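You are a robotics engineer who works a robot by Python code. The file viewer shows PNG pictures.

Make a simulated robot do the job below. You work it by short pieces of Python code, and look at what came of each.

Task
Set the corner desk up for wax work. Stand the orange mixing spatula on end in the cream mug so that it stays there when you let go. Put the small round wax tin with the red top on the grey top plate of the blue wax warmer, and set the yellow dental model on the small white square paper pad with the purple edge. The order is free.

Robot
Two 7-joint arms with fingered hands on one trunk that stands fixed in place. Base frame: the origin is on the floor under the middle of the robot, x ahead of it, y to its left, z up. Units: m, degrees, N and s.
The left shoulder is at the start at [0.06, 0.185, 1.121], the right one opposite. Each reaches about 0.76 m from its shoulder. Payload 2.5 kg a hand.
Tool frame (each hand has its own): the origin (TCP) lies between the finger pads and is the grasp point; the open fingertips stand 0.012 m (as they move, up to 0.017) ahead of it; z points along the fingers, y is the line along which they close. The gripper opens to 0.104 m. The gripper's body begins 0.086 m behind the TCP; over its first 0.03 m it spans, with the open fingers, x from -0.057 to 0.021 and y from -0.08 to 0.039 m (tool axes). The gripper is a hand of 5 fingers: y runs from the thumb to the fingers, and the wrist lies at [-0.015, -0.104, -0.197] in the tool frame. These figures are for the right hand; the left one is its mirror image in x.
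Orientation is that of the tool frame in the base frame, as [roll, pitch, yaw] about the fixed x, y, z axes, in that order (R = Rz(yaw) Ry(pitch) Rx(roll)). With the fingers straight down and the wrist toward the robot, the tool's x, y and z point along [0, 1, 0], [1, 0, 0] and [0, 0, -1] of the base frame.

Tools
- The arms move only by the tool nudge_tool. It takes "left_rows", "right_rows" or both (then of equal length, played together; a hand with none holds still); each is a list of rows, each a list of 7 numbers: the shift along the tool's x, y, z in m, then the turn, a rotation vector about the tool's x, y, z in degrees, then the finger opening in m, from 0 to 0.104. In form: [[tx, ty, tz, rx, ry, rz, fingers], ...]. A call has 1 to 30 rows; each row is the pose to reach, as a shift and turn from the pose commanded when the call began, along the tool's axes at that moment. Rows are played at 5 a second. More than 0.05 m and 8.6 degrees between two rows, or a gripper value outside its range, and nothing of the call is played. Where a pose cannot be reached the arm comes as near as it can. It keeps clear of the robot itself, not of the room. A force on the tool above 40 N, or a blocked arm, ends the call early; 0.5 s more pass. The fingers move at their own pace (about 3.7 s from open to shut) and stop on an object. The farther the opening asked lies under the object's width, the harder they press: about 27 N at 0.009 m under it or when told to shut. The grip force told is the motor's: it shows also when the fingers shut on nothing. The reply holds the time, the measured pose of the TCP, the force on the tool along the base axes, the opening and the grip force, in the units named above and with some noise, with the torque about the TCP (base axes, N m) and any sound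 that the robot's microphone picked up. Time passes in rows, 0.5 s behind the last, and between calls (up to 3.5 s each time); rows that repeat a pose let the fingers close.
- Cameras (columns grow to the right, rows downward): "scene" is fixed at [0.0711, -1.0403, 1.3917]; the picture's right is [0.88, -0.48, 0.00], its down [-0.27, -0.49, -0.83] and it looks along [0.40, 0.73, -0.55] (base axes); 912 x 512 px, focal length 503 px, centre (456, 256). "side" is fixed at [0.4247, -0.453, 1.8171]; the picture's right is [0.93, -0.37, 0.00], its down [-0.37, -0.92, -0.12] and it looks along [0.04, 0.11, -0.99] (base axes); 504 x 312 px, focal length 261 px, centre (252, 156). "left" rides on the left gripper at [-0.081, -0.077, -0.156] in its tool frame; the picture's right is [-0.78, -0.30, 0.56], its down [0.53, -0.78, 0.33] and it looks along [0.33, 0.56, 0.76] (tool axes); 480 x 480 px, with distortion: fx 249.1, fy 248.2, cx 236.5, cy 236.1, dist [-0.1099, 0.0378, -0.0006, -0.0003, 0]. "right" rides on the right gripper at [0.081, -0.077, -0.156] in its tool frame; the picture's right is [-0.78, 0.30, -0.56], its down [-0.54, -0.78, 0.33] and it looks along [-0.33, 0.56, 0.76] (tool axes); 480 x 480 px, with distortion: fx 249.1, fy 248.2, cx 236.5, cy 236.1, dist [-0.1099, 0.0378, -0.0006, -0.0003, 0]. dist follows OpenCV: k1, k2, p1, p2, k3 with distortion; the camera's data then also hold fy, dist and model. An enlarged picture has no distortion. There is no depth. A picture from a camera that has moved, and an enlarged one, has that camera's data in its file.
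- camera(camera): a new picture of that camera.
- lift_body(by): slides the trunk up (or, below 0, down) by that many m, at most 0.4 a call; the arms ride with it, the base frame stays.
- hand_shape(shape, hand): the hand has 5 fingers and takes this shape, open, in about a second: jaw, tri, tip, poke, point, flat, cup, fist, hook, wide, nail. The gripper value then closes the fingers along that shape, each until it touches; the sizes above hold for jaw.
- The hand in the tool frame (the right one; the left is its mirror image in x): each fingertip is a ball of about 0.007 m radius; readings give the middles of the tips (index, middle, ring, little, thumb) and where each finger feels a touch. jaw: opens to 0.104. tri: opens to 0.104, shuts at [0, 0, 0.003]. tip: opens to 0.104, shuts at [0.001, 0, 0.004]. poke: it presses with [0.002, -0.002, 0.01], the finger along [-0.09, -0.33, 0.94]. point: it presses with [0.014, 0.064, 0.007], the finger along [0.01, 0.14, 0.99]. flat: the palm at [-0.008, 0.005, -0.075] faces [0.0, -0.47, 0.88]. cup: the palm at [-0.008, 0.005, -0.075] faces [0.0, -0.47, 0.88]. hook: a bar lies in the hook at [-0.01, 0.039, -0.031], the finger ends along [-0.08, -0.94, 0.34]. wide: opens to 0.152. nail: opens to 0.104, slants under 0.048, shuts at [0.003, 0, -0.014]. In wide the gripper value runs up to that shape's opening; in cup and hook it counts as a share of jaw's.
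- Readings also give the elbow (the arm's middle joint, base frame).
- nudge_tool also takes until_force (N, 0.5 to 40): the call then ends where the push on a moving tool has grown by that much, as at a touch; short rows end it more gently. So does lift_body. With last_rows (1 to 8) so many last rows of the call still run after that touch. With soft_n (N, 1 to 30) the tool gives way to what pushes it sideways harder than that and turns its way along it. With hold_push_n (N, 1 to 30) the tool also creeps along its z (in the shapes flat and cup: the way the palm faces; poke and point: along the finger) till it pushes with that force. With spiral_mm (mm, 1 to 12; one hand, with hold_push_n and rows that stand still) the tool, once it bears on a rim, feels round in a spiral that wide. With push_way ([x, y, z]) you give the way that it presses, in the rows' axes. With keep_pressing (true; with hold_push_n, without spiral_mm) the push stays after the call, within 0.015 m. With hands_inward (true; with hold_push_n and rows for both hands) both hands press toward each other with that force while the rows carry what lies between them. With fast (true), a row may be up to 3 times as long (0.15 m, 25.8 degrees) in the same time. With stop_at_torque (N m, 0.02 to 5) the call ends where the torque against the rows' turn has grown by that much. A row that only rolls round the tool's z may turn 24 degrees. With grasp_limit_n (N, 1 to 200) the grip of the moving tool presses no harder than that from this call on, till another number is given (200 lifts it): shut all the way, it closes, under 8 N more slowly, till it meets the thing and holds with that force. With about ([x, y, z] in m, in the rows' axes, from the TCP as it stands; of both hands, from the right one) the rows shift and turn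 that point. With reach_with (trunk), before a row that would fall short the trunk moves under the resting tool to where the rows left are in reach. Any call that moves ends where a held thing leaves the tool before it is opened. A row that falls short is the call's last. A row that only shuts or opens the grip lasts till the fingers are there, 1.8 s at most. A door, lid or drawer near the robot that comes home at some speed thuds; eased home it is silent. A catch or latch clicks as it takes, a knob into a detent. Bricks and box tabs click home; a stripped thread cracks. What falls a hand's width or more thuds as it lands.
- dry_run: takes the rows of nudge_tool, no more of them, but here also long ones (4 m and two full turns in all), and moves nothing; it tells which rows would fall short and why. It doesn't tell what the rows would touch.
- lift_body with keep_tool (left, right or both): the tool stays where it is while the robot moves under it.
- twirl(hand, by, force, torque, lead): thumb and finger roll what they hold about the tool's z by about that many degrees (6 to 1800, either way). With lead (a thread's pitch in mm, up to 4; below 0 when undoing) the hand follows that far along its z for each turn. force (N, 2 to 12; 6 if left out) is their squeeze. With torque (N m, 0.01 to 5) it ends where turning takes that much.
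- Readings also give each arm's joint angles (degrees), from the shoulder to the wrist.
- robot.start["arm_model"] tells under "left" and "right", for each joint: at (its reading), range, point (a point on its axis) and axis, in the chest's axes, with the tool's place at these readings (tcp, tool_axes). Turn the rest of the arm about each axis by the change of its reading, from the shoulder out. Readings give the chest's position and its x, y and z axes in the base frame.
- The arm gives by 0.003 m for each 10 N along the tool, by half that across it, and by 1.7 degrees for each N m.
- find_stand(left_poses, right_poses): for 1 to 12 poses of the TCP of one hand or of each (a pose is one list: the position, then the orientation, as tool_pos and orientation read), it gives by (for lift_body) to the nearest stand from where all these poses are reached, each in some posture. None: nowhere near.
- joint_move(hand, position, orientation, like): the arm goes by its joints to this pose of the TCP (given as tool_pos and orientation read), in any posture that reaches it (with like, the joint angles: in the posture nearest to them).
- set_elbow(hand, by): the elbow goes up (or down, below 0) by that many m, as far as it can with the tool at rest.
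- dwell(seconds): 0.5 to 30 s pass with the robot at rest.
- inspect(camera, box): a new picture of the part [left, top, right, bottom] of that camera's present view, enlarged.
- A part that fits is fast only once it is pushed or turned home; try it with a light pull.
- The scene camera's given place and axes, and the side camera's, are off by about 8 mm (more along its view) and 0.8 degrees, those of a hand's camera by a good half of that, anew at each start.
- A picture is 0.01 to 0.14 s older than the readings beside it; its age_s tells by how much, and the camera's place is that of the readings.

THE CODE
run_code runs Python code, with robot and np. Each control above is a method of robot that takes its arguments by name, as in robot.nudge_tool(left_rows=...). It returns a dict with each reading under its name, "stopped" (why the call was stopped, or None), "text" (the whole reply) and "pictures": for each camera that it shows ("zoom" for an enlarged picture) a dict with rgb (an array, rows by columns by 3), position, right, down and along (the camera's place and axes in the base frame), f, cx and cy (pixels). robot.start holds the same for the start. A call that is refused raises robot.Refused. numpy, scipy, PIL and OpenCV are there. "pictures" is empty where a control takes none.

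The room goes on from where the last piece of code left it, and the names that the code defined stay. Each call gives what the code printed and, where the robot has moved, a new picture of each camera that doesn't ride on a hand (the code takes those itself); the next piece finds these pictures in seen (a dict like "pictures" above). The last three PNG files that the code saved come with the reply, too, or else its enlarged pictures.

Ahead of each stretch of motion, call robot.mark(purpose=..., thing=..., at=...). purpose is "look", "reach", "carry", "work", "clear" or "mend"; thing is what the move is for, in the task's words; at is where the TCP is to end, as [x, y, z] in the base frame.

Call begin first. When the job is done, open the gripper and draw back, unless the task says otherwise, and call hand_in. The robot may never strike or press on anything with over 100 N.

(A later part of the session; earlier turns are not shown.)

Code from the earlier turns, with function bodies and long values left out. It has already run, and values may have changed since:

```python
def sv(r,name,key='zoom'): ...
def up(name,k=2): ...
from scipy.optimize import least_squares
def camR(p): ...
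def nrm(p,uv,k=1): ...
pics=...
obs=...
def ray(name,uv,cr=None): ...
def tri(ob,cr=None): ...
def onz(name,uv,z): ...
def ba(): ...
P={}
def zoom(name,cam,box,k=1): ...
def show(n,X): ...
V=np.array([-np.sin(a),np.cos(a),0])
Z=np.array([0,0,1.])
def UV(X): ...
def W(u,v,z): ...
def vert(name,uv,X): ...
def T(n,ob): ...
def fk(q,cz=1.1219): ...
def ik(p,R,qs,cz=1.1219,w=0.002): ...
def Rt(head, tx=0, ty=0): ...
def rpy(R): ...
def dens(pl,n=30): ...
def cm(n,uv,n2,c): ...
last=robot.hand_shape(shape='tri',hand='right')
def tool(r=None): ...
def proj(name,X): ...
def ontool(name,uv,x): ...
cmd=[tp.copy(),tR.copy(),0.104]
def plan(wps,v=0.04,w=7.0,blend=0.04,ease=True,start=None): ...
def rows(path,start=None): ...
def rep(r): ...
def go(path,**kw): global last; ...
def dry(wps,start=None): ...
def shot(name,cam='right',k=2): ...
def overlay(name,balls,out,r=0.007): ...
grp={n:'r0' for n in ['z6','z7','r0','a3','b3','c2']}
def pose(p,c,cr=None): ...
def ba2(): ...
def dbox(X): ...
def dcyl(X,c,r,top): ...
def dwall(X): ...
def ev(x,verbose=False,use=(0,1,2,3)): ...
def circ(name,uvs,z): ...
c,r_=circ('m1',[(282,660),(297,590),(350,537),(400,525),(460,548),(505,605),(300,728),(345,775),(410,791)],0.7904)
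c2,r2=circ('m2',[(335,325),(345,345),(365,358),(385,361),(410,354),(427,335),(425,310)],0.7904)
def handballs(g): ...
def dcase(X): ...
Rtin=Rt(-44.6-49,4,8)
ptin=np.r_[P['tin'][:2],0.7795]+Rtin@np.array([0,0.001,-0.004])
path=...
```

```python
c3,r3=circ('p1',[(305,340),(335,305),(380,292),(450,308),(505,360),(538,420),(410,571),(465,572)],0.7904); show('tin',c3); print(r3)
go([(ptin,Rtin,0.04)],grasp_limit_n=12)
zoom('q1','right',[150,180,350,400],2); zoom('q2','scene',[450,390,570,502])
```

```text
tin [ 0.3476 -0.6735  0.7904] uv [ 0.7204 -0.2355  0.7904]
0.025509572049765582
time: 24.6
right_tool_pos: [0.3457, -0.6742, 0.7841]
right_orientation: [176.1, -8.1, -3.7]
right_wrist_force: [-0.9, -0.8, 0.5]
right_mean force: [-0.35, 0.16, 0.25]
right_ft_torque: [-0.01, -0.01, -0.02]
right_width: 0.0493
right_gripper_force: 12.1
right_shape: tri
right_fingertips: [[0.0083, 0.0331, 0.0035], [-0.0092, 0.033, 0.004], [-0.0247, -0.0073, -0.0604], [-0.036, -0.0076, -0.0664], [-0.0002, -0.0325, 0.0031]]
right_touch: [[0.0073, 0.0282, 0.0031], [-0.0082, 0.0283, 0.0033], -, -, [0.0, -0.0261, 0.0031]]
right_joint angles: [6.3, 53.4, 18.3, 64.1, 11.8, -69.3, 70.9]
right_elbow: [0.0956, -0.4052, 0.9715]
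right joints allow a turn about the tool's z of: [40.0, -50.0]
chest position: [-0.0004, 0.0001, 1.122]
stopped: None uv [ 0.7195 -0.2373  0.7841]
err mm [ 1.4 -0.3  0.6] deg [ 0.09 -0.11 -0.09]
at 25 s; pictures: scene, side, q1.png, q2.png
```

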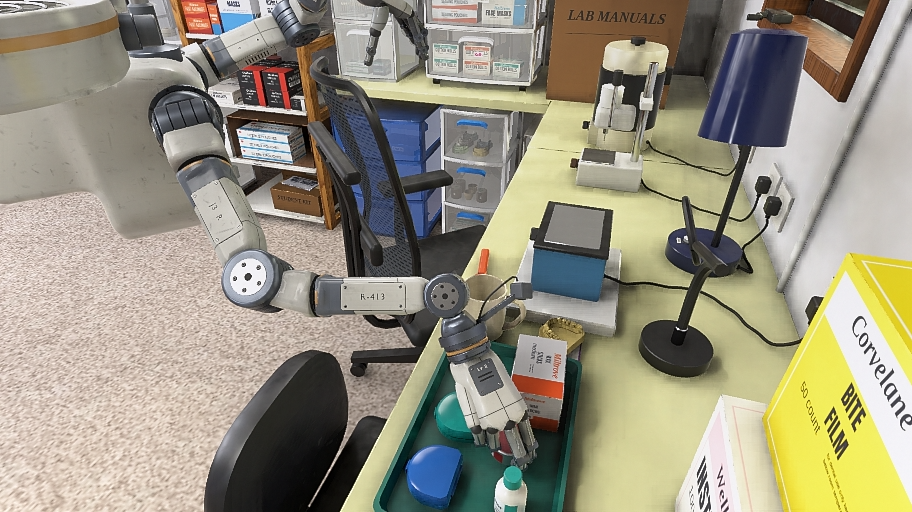

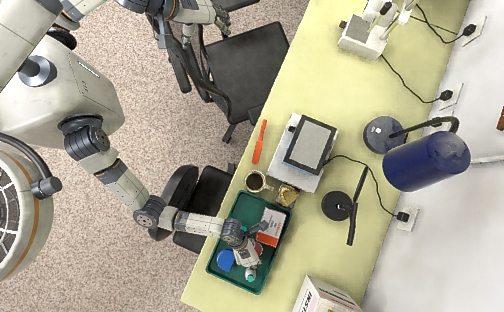

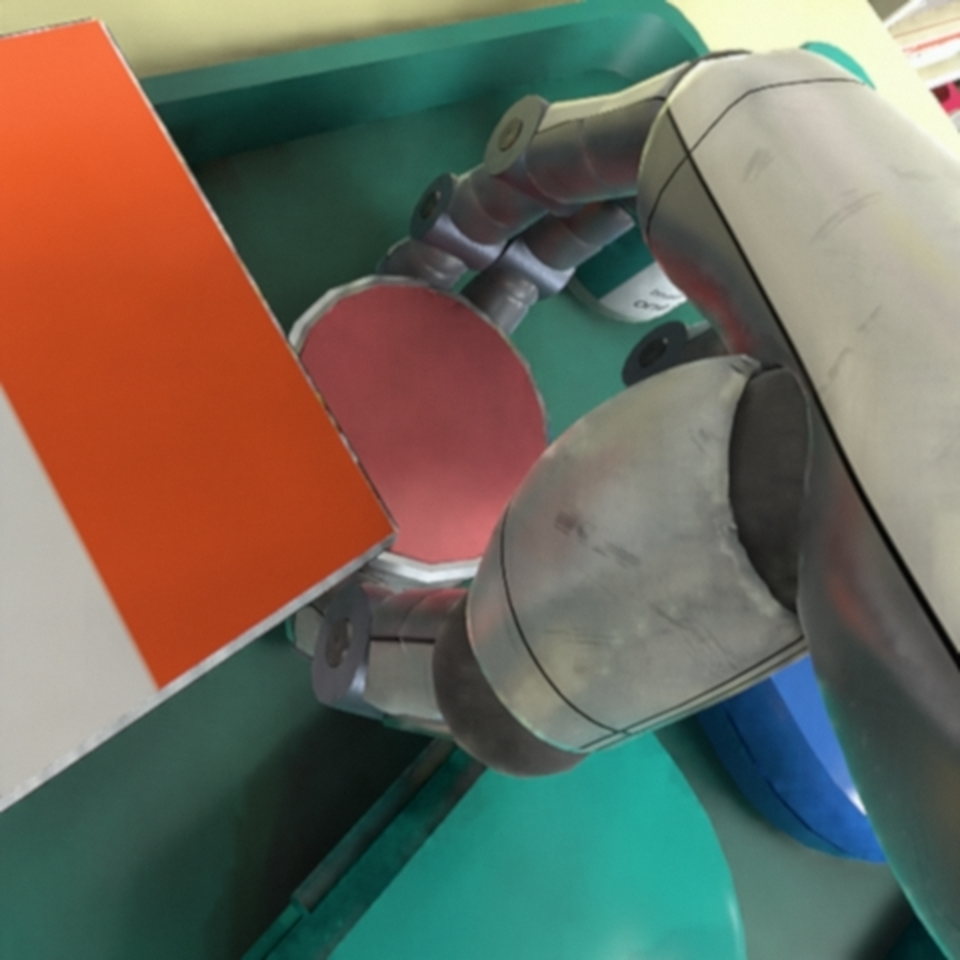

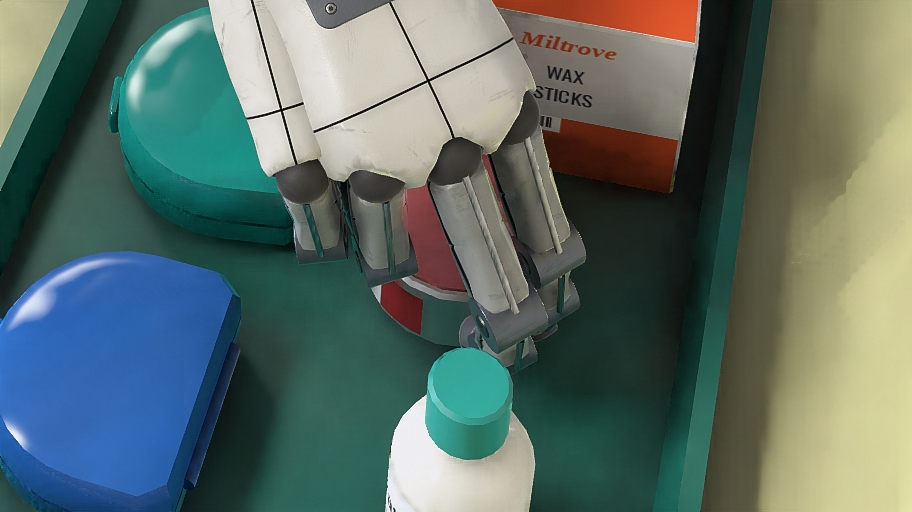

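```python
Rpl=Rt(-36,4,8); ppl=W(0.750,0.188,0.915)
path=plan([(np.r_[ptin[:2],0.895]-0.007*V,Rtin,0.04,0.022),(W(0.74,0.06,0.965),Rt(-46,4,8),0.04),(ppl+[0,0,0.047],Rpl,0.04),(ppl+[0,0,0.018],Rpl,0.04,0.018)],v=0.038,w=7,blend=0.04)
t=dry(path); print(len(path),t)
for p,R,g in path: print(UV(p).round(3),end=' ')
if 'every row' in t:
    robot.mark(purpose='carry',thing='small round wax tin with the red top',at=[float(x) for x in ppl])
    go(path)
    shot('s0'); zoom('s2','scene',[490,130,660,290])
```

```text
21 every row is in reach
[ 0.718 -0.238  0.789] [ 0.718 -0.239  0.805] [ 0.718 -0.241  0.826] [ 0.718 -0.242  0.847] [ 0.718 -0.243  0.868] [ 0.719 -0.238  0.887] [ 0.72  -0.217  0.9  ] [ 0.723 -0.183  0.909] [ 0.725 -0.147  0.917] [ 0.728 -0.112  0.926] [ 0.73  -0.076  0.934] [ 0.733 -0.041  0.942] [ 0.735 -0.005  0.95 ] [0.738 0.031 0.958] [0.741 0.067 0.963] [0.743 0.103 0.964] [0.746 0.14  0.963] [0.749 0.17  0.96 ] [0.75  0.187 0.95 ] [0.75  0.188 0.937] [0.75  0.188 0.933] time: 29.2
right_tool_pos: [0.666, -0.3929, 0.9331]
right_orientation: [175.6, -8.0, 54.0]
right_wrist_force: [0.7, 0.7, -0.9]
right_ft_torque: [0.0, 0.01, 0.03]
right_width: 0.0487
right_gripper_force: 11.7
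right_shape: tri
right_fingertips: [[0.0088, 0.0314, 0.0035], [-0.0089, 0.0323, 0.0036], [-0.0252, -0.0044, -0.0657], [-0.0367, -0.0049, -0.0717], [-0.0002, -0.0325, 0.0031]]
right_touch: [[0.0081, 0.0284, 0.003], [-0.008, 0.0278, 0.0043], -, -, [-0.001, -0.0268, 0.003]]
right_joint angles: [71.8, 27.6, -22.7, 37.6, 18.6, -66.3, 30.4]
right_elbow: [0.2973, -0.3038, 1.0613]
right joints allow a turn about the tool's z of: [20.0, -30.0]
chest position: [0.0003, -0.001, 1.1198]
stopped: None uv [0.7501 0.1879 0.9331]
err mm [-0.  -0.1  0.1] deg [-0.23 -0.32 -0.06]
at 29 s; pictures: scene, side, s0.png, s2.png
```

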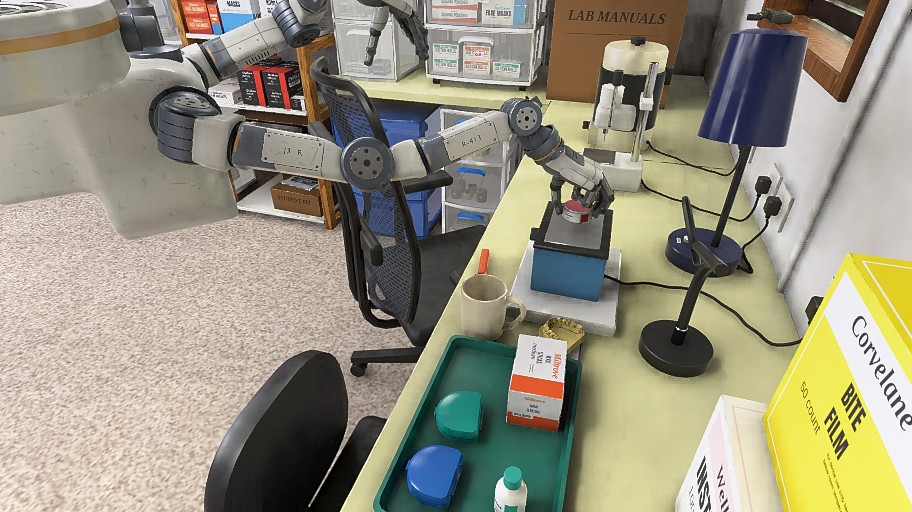

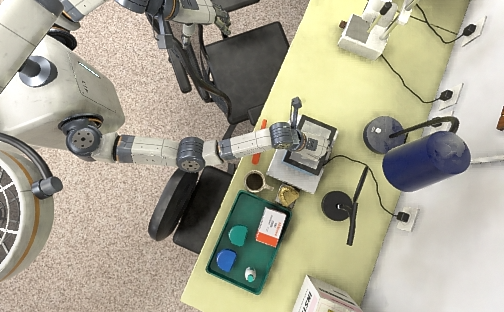

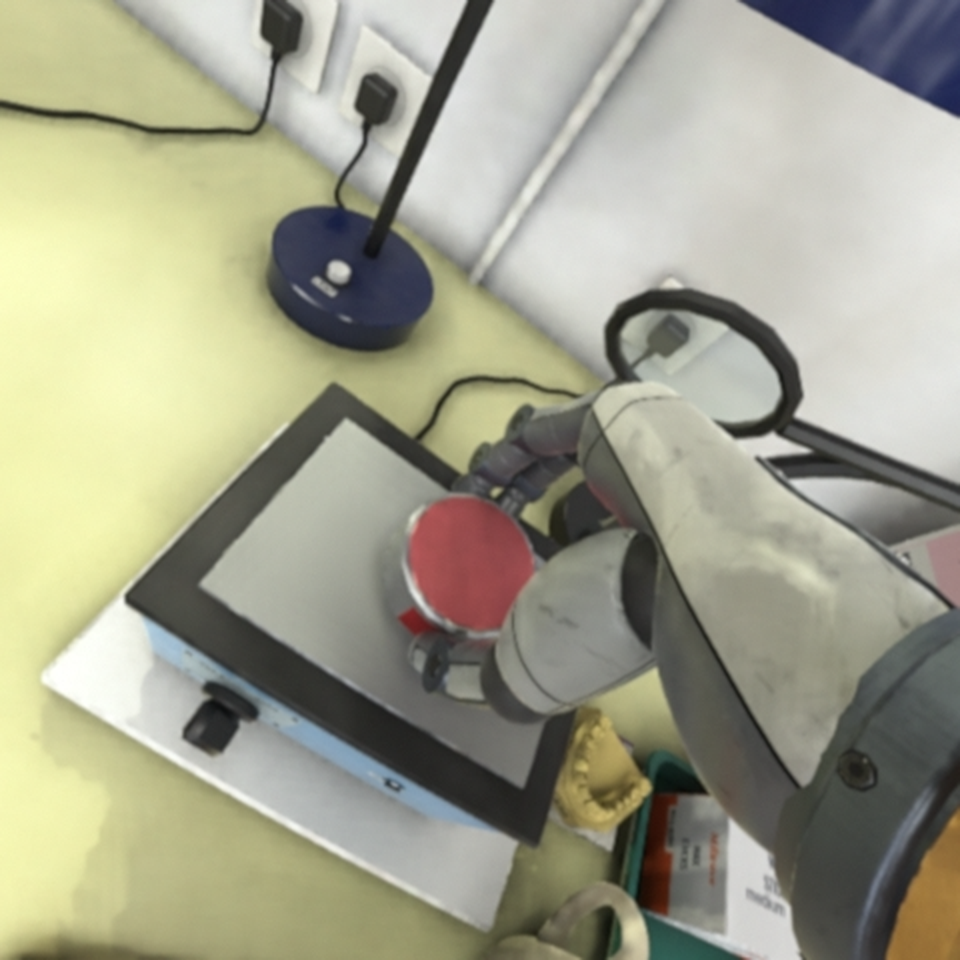

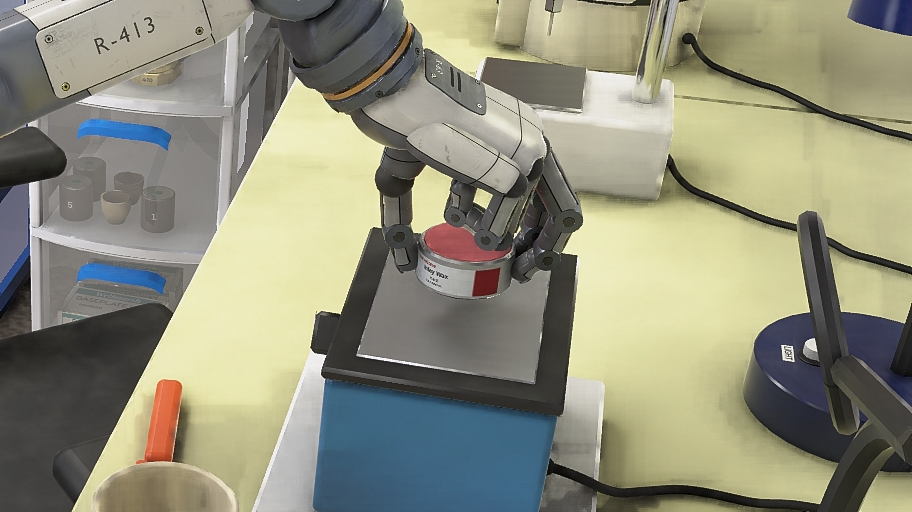

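```python
for k,uv in [('plateNW',(198,584)),('plateNE',(346,417)),('plateSW',(523,789))]: print(k,uv,proj('s0',P[k]).round(0)); obs[k]['s0']=uv
grp['s0']='r4'
path=[(np.r_[ppl[:2],z],Rpl,0.04) for z in [0.928,0.9235,0.920,0.918,0.9165,0.915,0.9135,0.912,0.9105]]
go(path,until_force=2.5)
zoom('t1','right',[150,180,350,400],2); zoom('t2','scene',[520,160,640,260])
```

```text
plateNW (198, 584) [200. 583.]
plateNE (346, 417) [348. 416.]
plateSW (523, 789) [524. 784.]
time: 31.8
right_tool_pos: [0.6664, -0.3937, 0.9151]
right_orientation: [175.7, -8.0, 54.0]
right_wrist_force: [-0.3, 0.5, 0.3]
right_ft_torque: [0.02, 0.0, -0.02]
right_width: 0.0486
right_gripper_force: 11.9
right_shape: tri
right_fingertips: [[0.0088, 0.0314, 0.0035], [-0.0089, 0.0335, 0.0038], [-0.0252, -0.0044, -0.0657], [-0.0367, -0.0049, -0.0717], [-0.0002, -0.0325, 0.0031]]
right_touch: [[0.008, 0.0275, 0.0023], [-0.0071, 0.0282, 0.0042], -, -, [-0.0009, -0.0264, 0.0031]]
right_joint angles: [70.0, 27.4, -22.4, 36.7, 18.5, -63.8, 30.7]
right_elbow: [0.2956, -0.3018, 1.0527]
right joints allow a turn about the tool's z of: [20.0, -30.0]
chest position: [0.0002, -0.0009, 1.1197]
stopped in row 9 (right hand): the force on the tool changed by as much as was asked; the commanded pose now lies on the row's line, as far along as the tool got
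stopped: stopped in row 9 (right hand): the force on the tool changed by as much as was asked; the commanded pose now lies on the row's line, as far along as the tool got uv [0.7509 0.1876 0.9151]
err mm [ 0.4 -0.9  4.6] deg [-0.17 -0.24 -0.04]
at 32 s; pictures: scene, side, t1.png, t2.png
```

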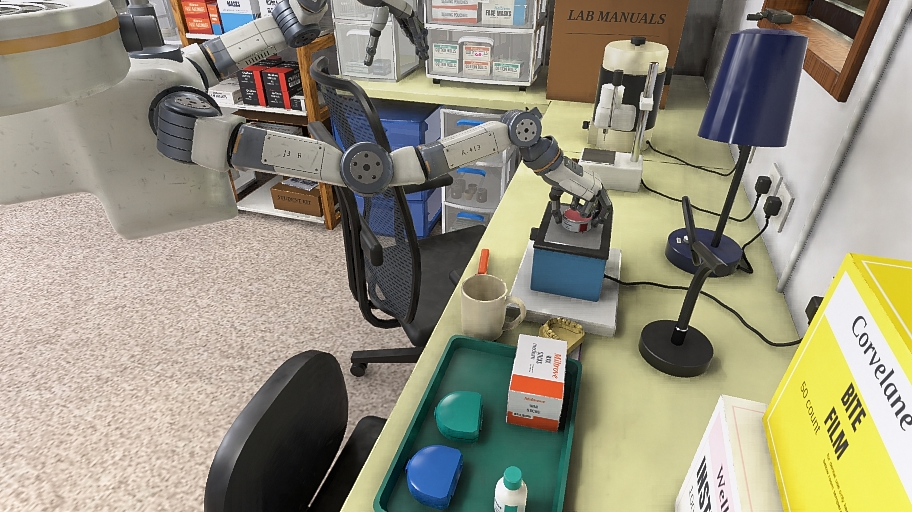

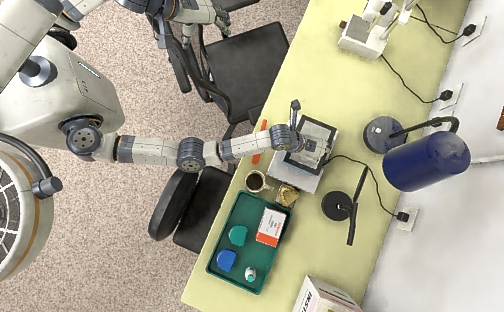

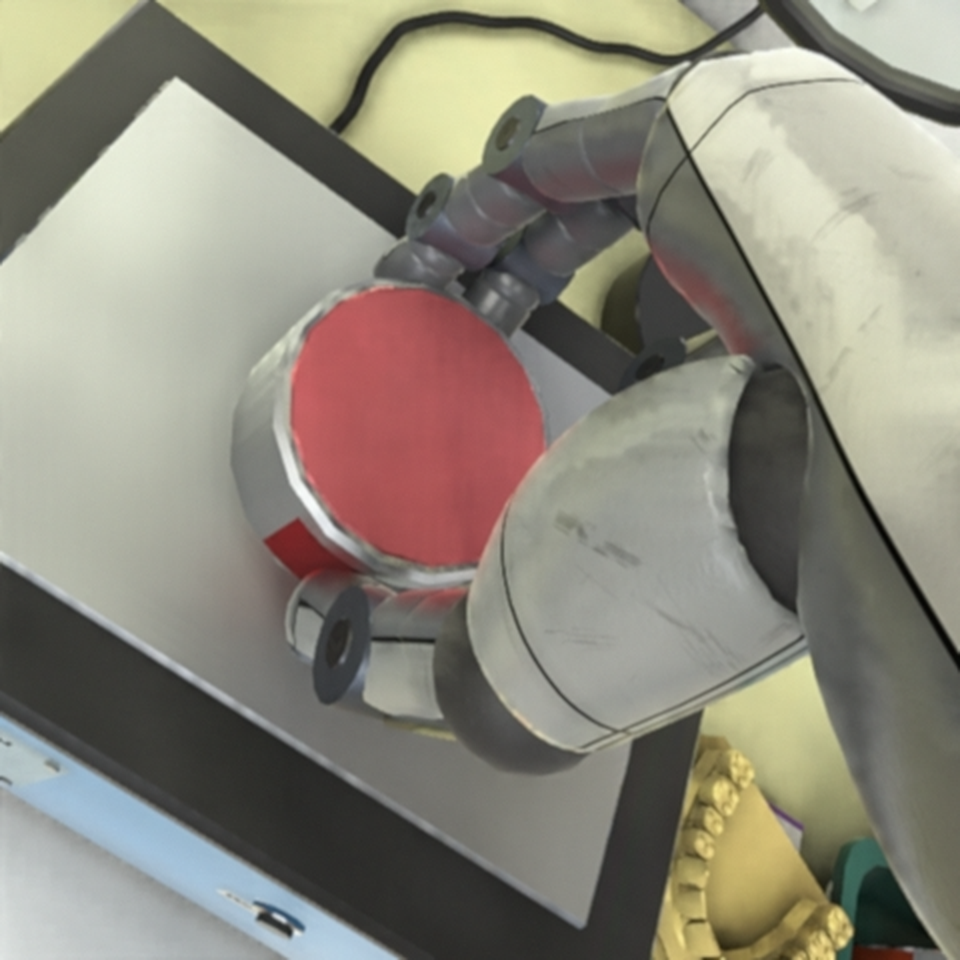

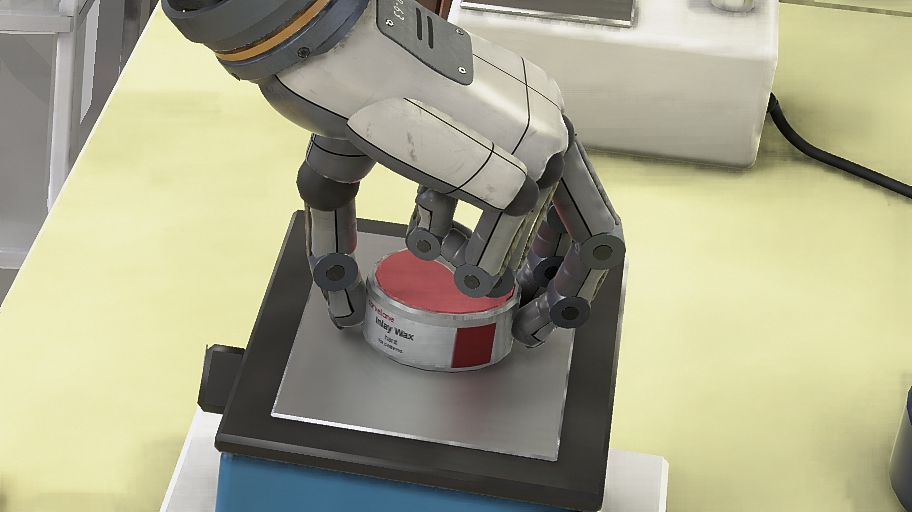

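```python
ba2()
T('knob',{'z4':(535,128),'z6':(430,262),'s0':(208,730)})
# mug floor and rim
for z in (0.766,0.77,0.774,0.778):
    a,ra=circ('z6',[(455,767),(480,783),(498,808),(508,840),(507,868),(502,884)],z); b,rb=circ('z4',[(234,497),(352,497),(293,438),(293,556)],z); print(z,UV(a).round(4),round(ra,4),UV(b).round(4),round(rb,4),[round(float(np.linalg.norm(onz('z6',uv,z)-b)),4) for uv in [(455,767),(498,808),(507,868)]])
a,ra=circ('c3',[(297,232),(335,184),(400,171),(470,190),(508,238),(480,282),(410,298),(335,278)],0.858); print('rim inner',UV(a).round(4),ra)
ax=P['spEnd']-P['spTip']; ax[2]=0; Ls=np.linalg.norm(ax); ax/=Ls; hs=np.degrees(np.arctan2(ax[1],ax[0]))-90; print(Ls,hs)
Rs=Rt(hs); ps=P['spEnd']-0.04*ax; ps[2]=0.775; show('ps',ps)
here=cmd[0].copy(); Rh=cmd[1].copy()
pre=[(np.r_[here[:2],0.96],Rh,0.066),(np.r_[ps[:2],0.95],Rs,0.04),(ps,Rs,0.04),(ps+[0,0,0.1],Rs,0.04)]
for hd in (-35,-45,-55,-65,-75):
    Rg=Rt(hd,0,72); pg=np.r_[P['mug'][:2],0.77]+0.15*Rg[:,0]
    Rmid=Rt((hd+hs)/2,0,36)
    q=np.array(last['right_joint angles']); full=pre+[((ps+pg)/2+[0,0,0.13],Rmid,0.02),(pg+[0,0,0.11],Rg,0.02),(pg,Rg,0.02)]
    for p,R,g in plan(full): q,e,er=ik(p,R,q)
    print(hd,dry(full),q.round(0),fk(q)[2][3].round(3),fk(q)[2][5].round(3))
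```

```text
side [-0.0007 -0.0013  0.0068] [-0.19 -0.15  0.15]
scene [-0.0018  0.0018  0.0068] [ 0.27 -0.86 -0.44]
right [ 0.0013 -0.0028  0.0014] [-0.22  0.11 -0.05]
left [ 0.0017  0.0001 -0.0038] [0.13 0.33 0.18]
rms 0.5321370793964287
plateNW [ 0.6855 -0.3043  0.8989] [0.7017 0.2647 0.8989] [1.4 1.  1.8]
plateNE [ 0.7558 -0.3741  0.8989] [0.8008 0.2643 0.8989] [1.6 1.1 1.7]
plateSE [ 0.6509 -0.4791  0.8982] [0.7999 0.116  0.8982] [1.4 1.  1.2]
plateSW [ 0.5808 -0.4093  0.8979] [0.7009 0.1163 0.8979] [1.  0.8 1.1]
padNW [ 0.5369 -0.4833  0.7712] [0.7216 0.0329 0.7712] [1.  0.9 1.8]
padNE [ 0.5898 -0.5367  0.7738] [0.7968 0.0319 0.7738] [1.2 1.  1.6]
padSE [ 0.5376 -0.5891  0.7726] [ 0.7964 -0.042   0.7726] [1.6 1.6 3.1]
padSW [ 0.4845 -0.5369  0.7727] [ 0.722  -0.0421  0.7727] [0.9 0.8 1.3]
spEnd [ 0.5701 -0.2216  0.7762] [0.5616 0.2425 0.7762] [1.7 1.2 2.5]
spMid [ 0.5173 -0.2971  0.7715] [0.5769 0.1517 0.7715] [1.6 1.  3.1]
spTip [ 0.4638 -0.3756  0.7653] [0.594  0.0582 0.7653] [1.5 1.1 3.5]
cap [ 0.2958 -0.7494  0.8399] [ 0.7368 -0.3259  0.8399] [1.  1.2 1.6]
boxNE [ 0.4986 -0.5938  0.8354] [ 0.772  -0.0727  0.8354] [1.4 1.2 2.1]
boxSE [ 0.42   -0.685   0.8368] [ 0.78   -0.1928  0.8368] [1.3 1.2 2.1]
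boxSW [ 0.3633 -0.6364  0.837 ] [ 0.7055 -0.1981  0.837 ] [0.8 0.9 1.1]
mug [ 0.4368 -0.4376  0.8578] [ 0.6183 -0.0049  0.8578] [1.1 0.9 1.8]
slabNW [ 0.6811 -0.238   0.7903] [0.6521 0.3088 0.7903] [2.2 1.3 3.1]
slabSE [ 0.6348 -0.5675  0.7858] [0.8504 0.0417 0.7858] [1.2 1.1 1.5]
lampbtn [ 0.9542 -0.4337  0.8115] [0.984  0.3612 0.8115] [3.1 1.7 2.5]
mBackN [ 0.411  -0.5315  0.7832] [ 0.6659 -0.0899  0.7832] [0.8 0.7 1.2]
mBackS [ 0.3683 -0.5745  0.7829] [ 0.6656 -0.1505  0.7829] [0.9 0.9 1.4]
mSideS [ 0.3531 -0.5724  0.7834] [ 0.6533 -0.1597  0.7834] [0.9 0.9 1.4]
mSideN [ 0.409  -0.5166  0.7835] [ 0.6539 -0.0806  0.7835] [0.9 0.8 1.3]
mMidS [ 0.3314 -0.5397  0.7837] [ 0.6149 -0.1516  0.7837] [0.8 0.8 1.2]
mMidN [ 0.3763 -0.495   0.7833] [ 0.6155 -0.0883  0.7833] [0.9 0.8 1.5]
mFrontS [ 0.3335 -0.5166  0.7838] [ 0.6002 -0.1337  0.7838] [0.8 0.7 1.2]
mFrontN [ 0.3534 -0.4967  0.7833] [ 0.6004 -0.1055  0.7833] [0.8 0.7 1.2]
molN [ 0.3996 -0.526   0.7969] [ 0.6539 -0.094   0.7969] [0.8 0.7 1.1]
molS [ 0.3629 -0.5624  0.7963] [ 0.6533 -0.1456  0.7963] [0.8 0.8 1.2]
boxNWb [ 0.4421 -0.5464  0.7672] [ 0.6984 -0.0786  0.7672] [1.  0.9 1.5]
bladeW [ 0.5065 -0.2903  0.7739] [0.5644 0.1489 0.7739] [1.3 0.9 1.6]
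bladeE [ 0.5266 -0.305   0.7752] [0.5891 0.1526 0.7752] [1.2 0.9 1.6]
knob [ 0.636 -0.303  0.841] uv [0.666 0.231 0.841] [2.6, 0.7, 2.2]
0.766 [ 0.6177 -0.0061  0.766 ] 0.0369 [ 0.6188 -0.0042  0.766 ] 0.0338 [0.0348, 0.0354, 0.0372]
0.77 [ 0.6158 -0.0061  0.77  ] 0.0367 [ 0.6188 -0.0042  0.77  ] 0.0336 [0.0334, 0.0333, 0.0354]
0.774 [ 0.6139 -0.0061  0.774 ] 0.0364 [ 0.6188 -0.0043  0.774 ] 0.0335 [0.032, 0.0311, 0.0336]
0.778 [ 0.612  -0.0062  0.778 ] 0.0361 [ 0.6188 -0.0044  0.778 ] 0.0334 [0.0308, 0.0289, 0.0319]
rim inner [ 0.6189 -0.0029  0.858 ] 0.037331794993771546
0.18708692728569362 -34.62472305658998
ps [ 0.5474 -0.2546  0.775 ] uv [0.5685 0.2031 0.775 ]
-35 every row is in reach [ 10.  22.  51.  88.  74. -76.  16.] [ 0.116 -0.299  0.883] [ 0.267 -0.497  0.959]
-45 every row is in reach [  7.  17.  50.  97.  67. -67.  23.] [ 0.103 -0.278  0.871] [ 0.26  -0.467  0.959]
-55 every row is in reach [  3.  14.  47. 104.  58. -57.  34.] [ 0.087 -0.263  0.864] [ 0.257 -0.436  0.959]
-65 every row is in reach [ -1.  13.  41. 109.  43. -47.  50.] [ 0.07  -0.257  0.861] [ 0.26  -0.405  0.959]
-75 every row is in reach [ -3.  11.  36. 113.  22. -42.  70.] [ 0.063 -0.25   0.859] [ 0.269 -0.374  0.959]
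at 32 s; pictures: scene, side
```

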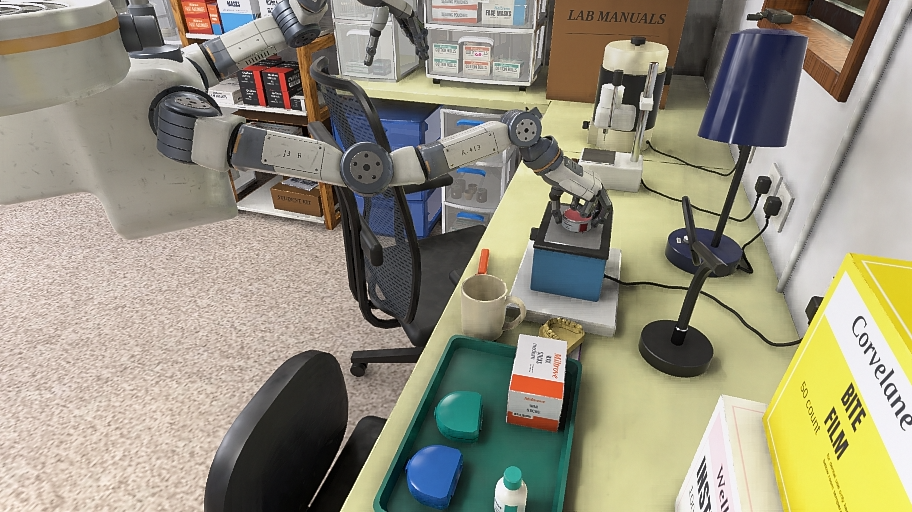

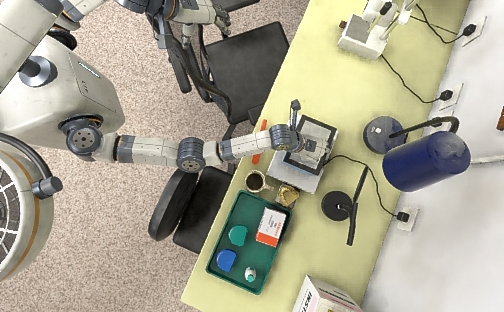

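```python
robot.mark(purpose='clear',thing='small round wax tin with the red top',at=[float(x) for x in here])
go([(here,Rh,0.068)])
path=plan([(np.r_[here[:2],0.968],Rh,0.068,0.018),(W(0.64,0.197,0.965),Rt(hs,1,3),0.054),(np.r_[ps[:2],0.925],Rs,0.042),(np.r_[ps[:2],0.812],Rs,0.036,0.024)],v=0.032,blend=0.035)
for p,R,g in path: print(UV(p).round(3),round(g,3),end=' ')
print(len(path),dry(path))
if last['right_width']>0.062:
    robot.mark(purpose='reach',thing='orange mixing spatula',at=[float(x) for x in ps])
    go(path)
    shot('u0'); zoom('u1','right',[120,220,320,420],2); zoom('u2','scene',[430,180,630,320])
```

```text
time: 33.1
right_tool_pos: [0.6665, -0.3937, 0.9148]
right_orientation: [175.6, -8.0, 54.0]
right_wrist_force: [0.3, 0.3, 0.3]
right_mean force: [0.05, 0.13, 0.1]
right_ft_torque: [0.01, 0.0, -0.01]
right_width: 0.0678
right_gripper_force: 0.1
right_shape: tri
right_fingertips: [[0.01, 0.0414, 0.0039], [-0.0091, 0.0407, 0.004], [-0.0252, -0.006, -0.0581], [-0.0364, -0.0088, -0.0634], [-0.0001, -0.0421, 0.0034]]
right_joint angles: [69.9, 27.4, -22.4, 36.8, 18.5, -63.7, 30.7]
right_elbow: [0.295, -0.3028, 1.0532]
right joints allow a turn about the tool's z of: [20.0, -30.0]
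chest position: [0.0002, -0.0009, 1.1197]
stopped: None uv [0.751  0.1877 0.9148]
err mm [ 0.1  0.  -0.3] deg [-0.06 -0.08 -0.01]
[0.751 0.188 0.92 ] 0.068 [0.751 0.188 0.933] 0.068 [0.751 0.188 0.95 ] 0.068 [0.741 0.188 0.962] 0.068 [0.719 0.19  0.967] 0.064 [0.689 0.193 0.966] 0.06 [0.658 0.195 0.964] 0.056 [0.628 0.198 0.956] 0.052 [0.601 0.2   0.943] 0.047 [0.58  0.202 0.926] 0.043 [0.569 0.203 0.906] 0.041 [0.569 0.203 0.882] 0.04 [0.569 0.203 0.859] 0.038 [0.569 0.203 0.835] 0.037 [0.569 0.203 0.818] 0.036 [0.569 0.203 0.812] 0.036 16 every row is in reach
time: 36.8
right_tool_pos: [0.5459, -0.2532, 0.812]
right_orientation: [-179.8, -0.2, 55.1]
right_wrist_force: [0.5, 0.8, 0.3]
right_ft_torque: [-0.02, -0.01, -0.03]
right_width: 0.0342
right_gripper_force: 0.0
right_shape: tri
right_fingertips: [[0.0095, 0.0249, 0.0039], [-0.0094, 0.025, 0.0044], [-0.0252, -0.007, -0.0552], [-0.0377, -0.0086, -0.0618], [-0.0002, -0.0259, 0.0031]]
right_joint angles: [37.0, 27.8, -28.4, 88.2, 9.4, -89.0, 55.2]
right_elbow: [0.2206, -0.3035, 0.9403]
right joints allow a turn about the tool's z of: [80.0, -110.0]
chest position: [0.0002, -0.0009, 1.1201]
stopped: None uv [0.5665 0.203  0.812 ]
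err mm [-1.5  1.4  0. ] deg [ 0.28  0.05 -0.27]
at 37 s; pictures: scene, side, u0.png, u1.png, u2.png
```

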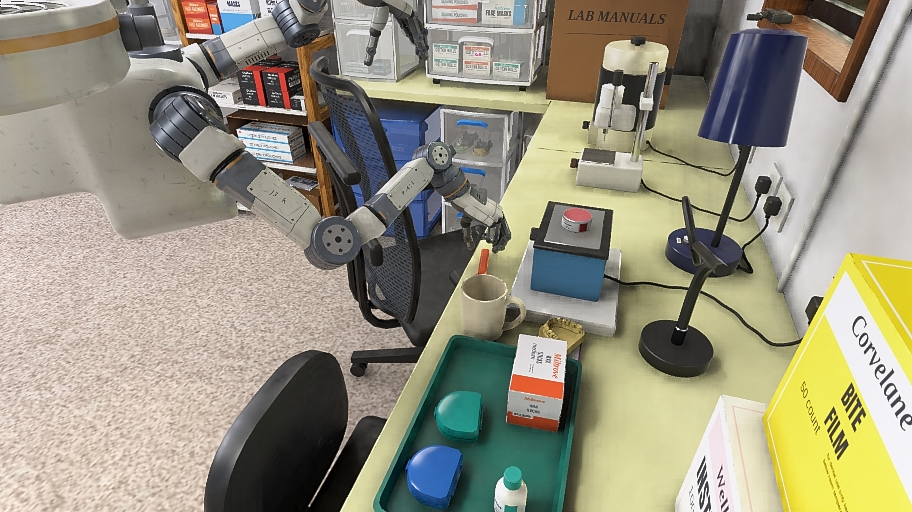

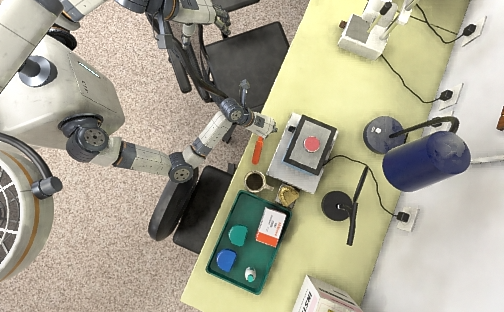

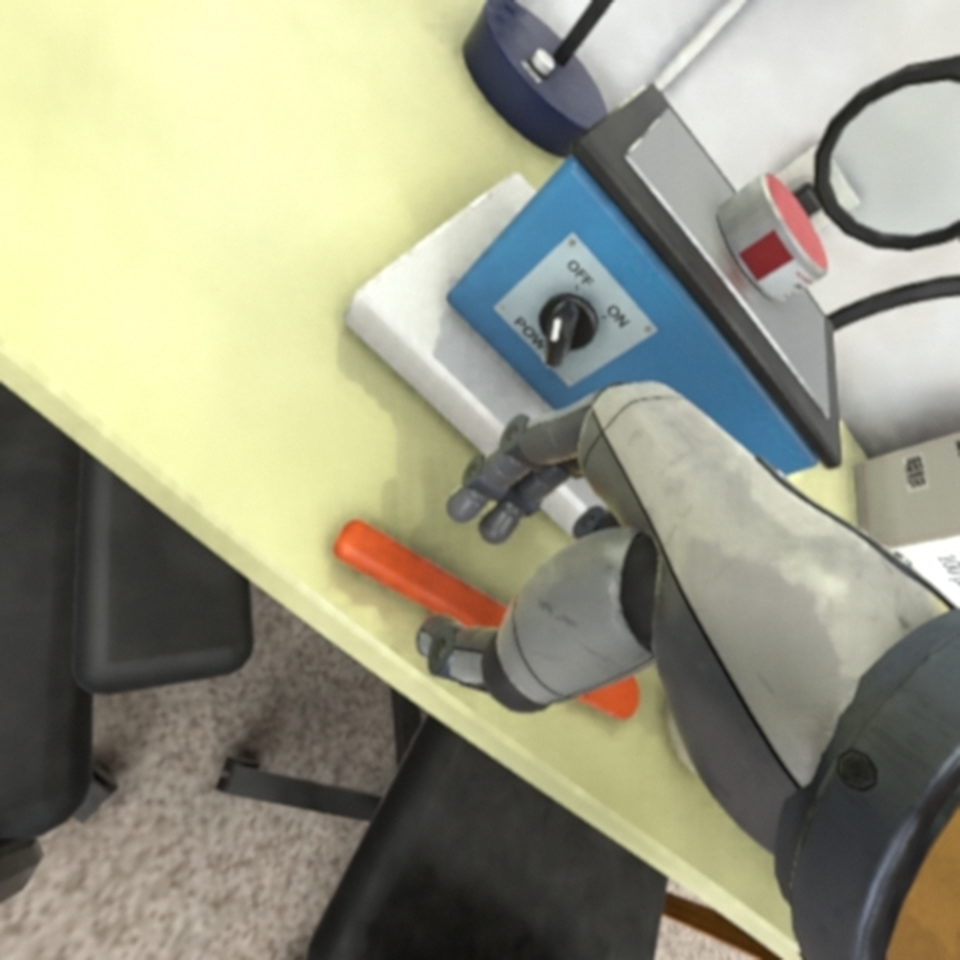

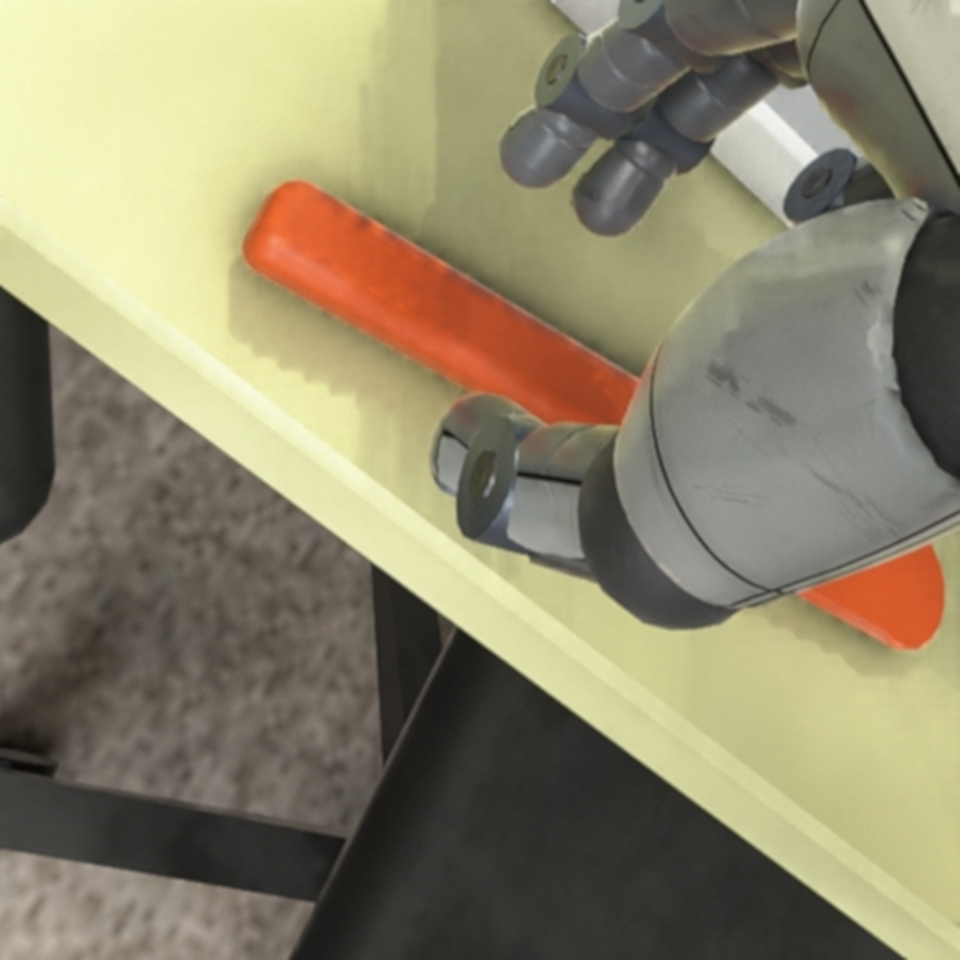

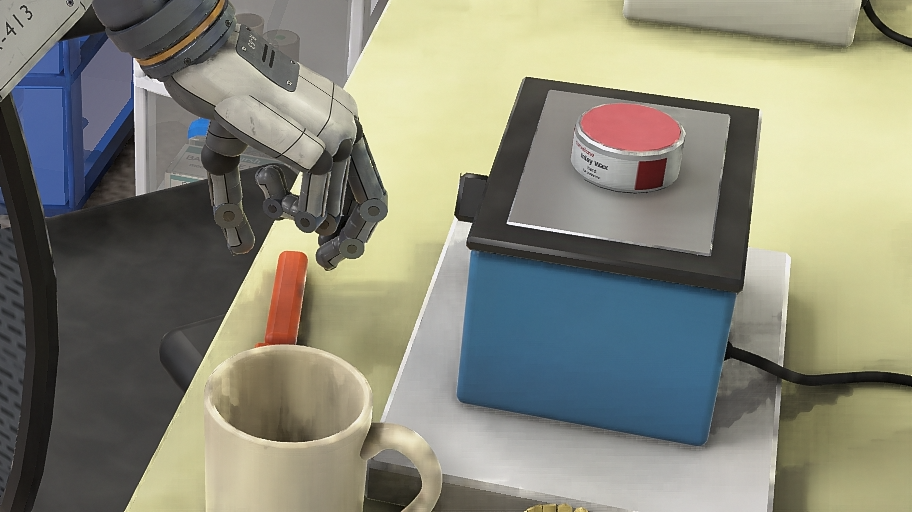

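```python
def orange(name):
    p,k,c=pics[name]; im=np.asarray(p['rgb']).astype(float); return (im[...,0]-im[...,1])/(im[...,0]+im[...,1]+1)
from scipy.ndimage import map_coordinates
def edges(name,A,axv,ss,half=0.025):
    m=orange(name); k=pics[name][1]; out=[]
    for s in ss:
        X=A-s*axv; a=proj(name,X); t=proj(name,X-0.005*axv)-a; sc=np.linalg.norm(proj(name,X+0.005*np.cross(axv,Z))-a)/0.005; t/=np.linalg.norm(t); n=np.array([-t[1],t[0]])
        for sg in (1,-1):
            d=np.linspace(0,half*sc*1.3,300); uv=a+sg*d[:,None]*n; q=(uv+0.5)/k-0.5
            val=map_coordinates(m,[q[:,1],q[:,0]],order=1)
            if val[0]<0.2: continue
            i=np.argmax(val<0.19); out.append((name,uv[i],s))
    return out
E=[]
for n in ['u1','c1','c2','c3','e2','u2']: E+=edges(n,P['spEnd']-[0,0,0.004],ax,[0.015,0.025,0.035,0.045] if n=='u1' else [0.02,0.035,0.05,0.065,0.08])
yv=Rs[:,1]
def res(x):
    y0,z0,a,b,r,dh,dzs=x; A=P['spEnd']-0.04*ax+y0*yv; A[2]=z0; e=ax+dh*yv+dzs*Z; out=[]
    for n,uv,s in E:
        o,d=ray(n,uv); nn=np.cross(d,e); nn/=np.linalg.norm(nn)
        out.append((abs(nn@(o-A))-((a-r)*abs(nn@yv)+(b-r)*abs(nn[2])+r))*(3 if n=='u1' else 1))
    return np.array(out+[(r-0.004)*0.3])*1000
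s=least_squares(res,[0,0.771,0.009,0.006,0.004,0,0],x_scale=0.001); print(s.x.round(4),np.abs(s.fun).max().round(2))
show('handle end',onz('u1',(265,215),s.x[1]+0.002)); show('tip',onz('u1',(935,632),0.768))
T('slab bottom NW',{'u0':(345,324),'z6':(291,200),'l0':(730,376)})
```

```text
[-3.000e-04  7.746e-01  8.900e-03  6.300e-03  4.800e-03  1.290e-02
  1.770e-02] 1.51
handle end [ 0.571  -0.2202  0.7766] uv [0.5611 0.2441 0.7766]
tip [ 0.4578 -0.3748  0.768 ] uv [0.5892 0.0546 0.768 ]
slab bottom NW [ 0.684 -0.239  0.763] uv [0.655 0.31  0.763] [1.9, 1.1, 2.6]
at 37 s; pictures: none, as the robot has not moved
```

```python
ps=P['spEnd']-0.038*ax+0.0005*yv; ps[2]=0.7755
path=[(np.r_[cmd[0][:2]+(ps[:2]-cmd[0][:2])*min(1,(i+1)/3),z],Rs,0.036) for i,z in enumerate([0.807,0.802,0.797,0.792,0.787,0.783,0.780,0.7775,0.7755])]
go(path,until_force=2.5)
zoom('v1','right',[150,200,330,380],2); zoom('v2','scene',[445,215,535,290])
```

```text
time: 38.9
right_tool_pos: [0.5486, -0.2515, 0.7762]
right_orientation: [-179.9, -0.4, 55.2]
right_wrist_force: [-0.2, 0.6, 2.3]
right_ft_torque: [-0.03, -0.06, 0.0]
right_width: 0.034
right_gripper_force: 0.1
right_shape: tri
right_fingertips: [[0.0095, 0.0249, 0.0039], [-0.0094, 0.025, 0.0044], [-0.0252, -0.007, -0.0552], [-0.0377, -0.0086, -0.0618], [-0.0002, -0.0259, 0.0031]]
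right_touch: [[0.0134, 0.0256, 0.0122], [-0.013, 0.0242, 0.012], -, -, -]
right_joint angles: [34.7, 26.5, -29.4, 84.0, 7.2, -83.2, 56.6]
right_elbow: [0.2153, -0.2981, 0.9264]
right joints allow a turn about the tool's z of: [70.0, -110.0]
chest position: [-0.0, -0.0008, 1.1201]
stopped: None uv [0.5672 0.2061 0.7762]
err mm [-0.4  1.7  0.7] deg [ 0.39 -0.15 -0.17]
at 39 s; pictures: scene, side, v1.png, v2.png
```

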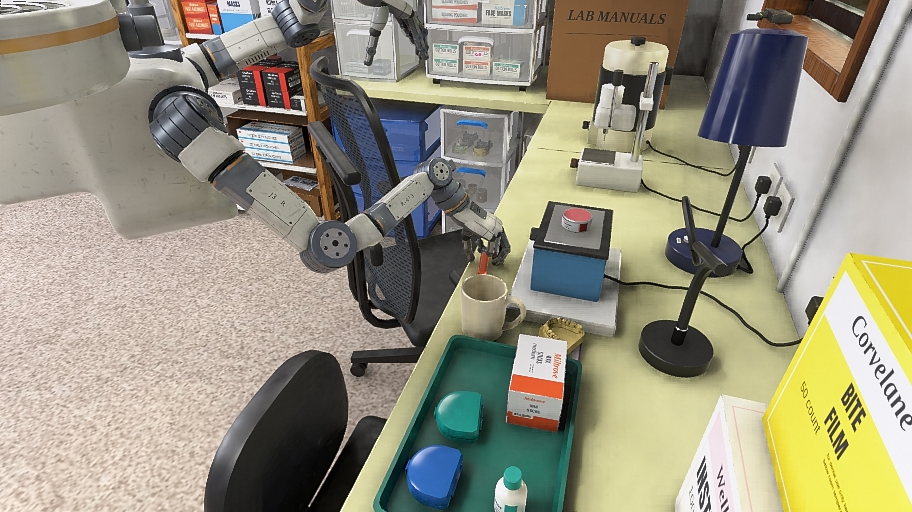

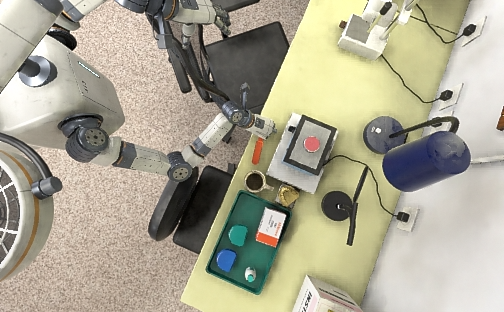

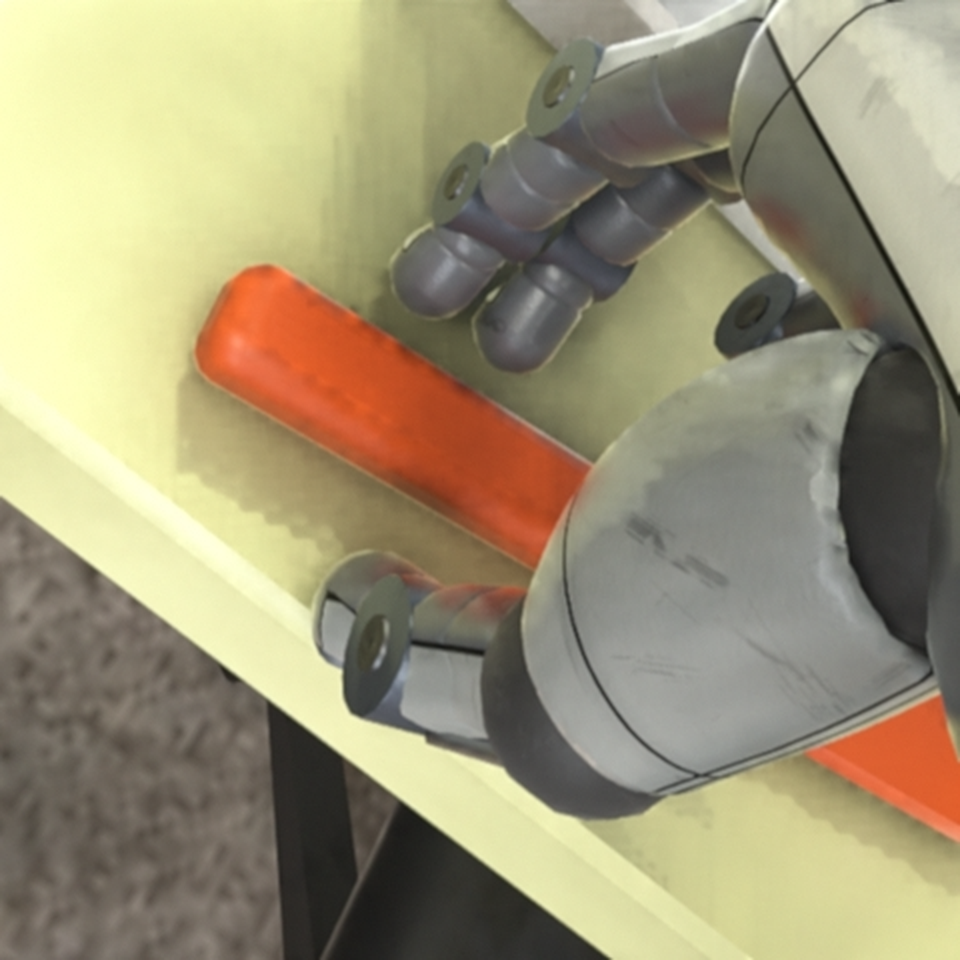

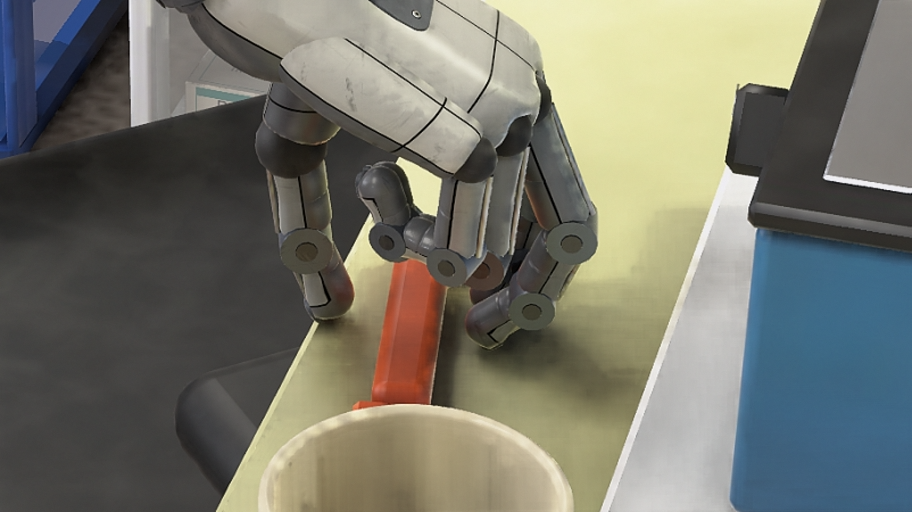

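```python
ps[2]=0.7768
go([(ps,Rs,0.004)]*4,grasp_limit_n=18)
zoom('w1','right',[150,200,330,380],2); zoom('w2','scene',[445,215,535,290]); zoom('w3','side',[225,105,305,205],2)
```

```text
time: 40.1
right_tool_pos: [0.5484, -0.2514, 0.7759]
right_orientation: [-179.7, -0.1, 55.1]
right_wrist_force: [-0.2, 0.9, 0.4]
right_mean force: [0.11, -0.24, 0.87]
right_ft_torque: [0.0, -0.03, -0.02]
right_width: 0.0143
right_gripper_force: 17.7
right_shape: tri
right_fingertips: [[0.0088, 0.0127, 0.0032], [-0.0091, 0.0133, 0.0039], [-0.0252, -0.0069, -0.0582], [-0.0361, -0.0079, -0.0639], [0.0002, -0.0157, 0.0028]]
right_touch: [[0.0075, 0.0087, 0.0036], [-0.0091, 0.0082, 0.0042], -, -, [0.0001, -0.0097, 0.0034]]
right_joint angles: [34.7, 26.5, -29.4, 83.9, 7.2, -83.4, 56.6]
right_elbow: [0.2176, -0.2999, 0.927]
right joints allow a turn about the tool's z of: [70.0, -110.0]
chest position: [0.0002, -0.0009, 1.12]
stopped: None uv [0.567  0.2061 0.7759]
err mm [-0.6  1.8 -0.9] deg [ 0.25  0.19 -0.28]
at 40 s; pictures: scene, side, w1.png, w2.png, w3.png
```

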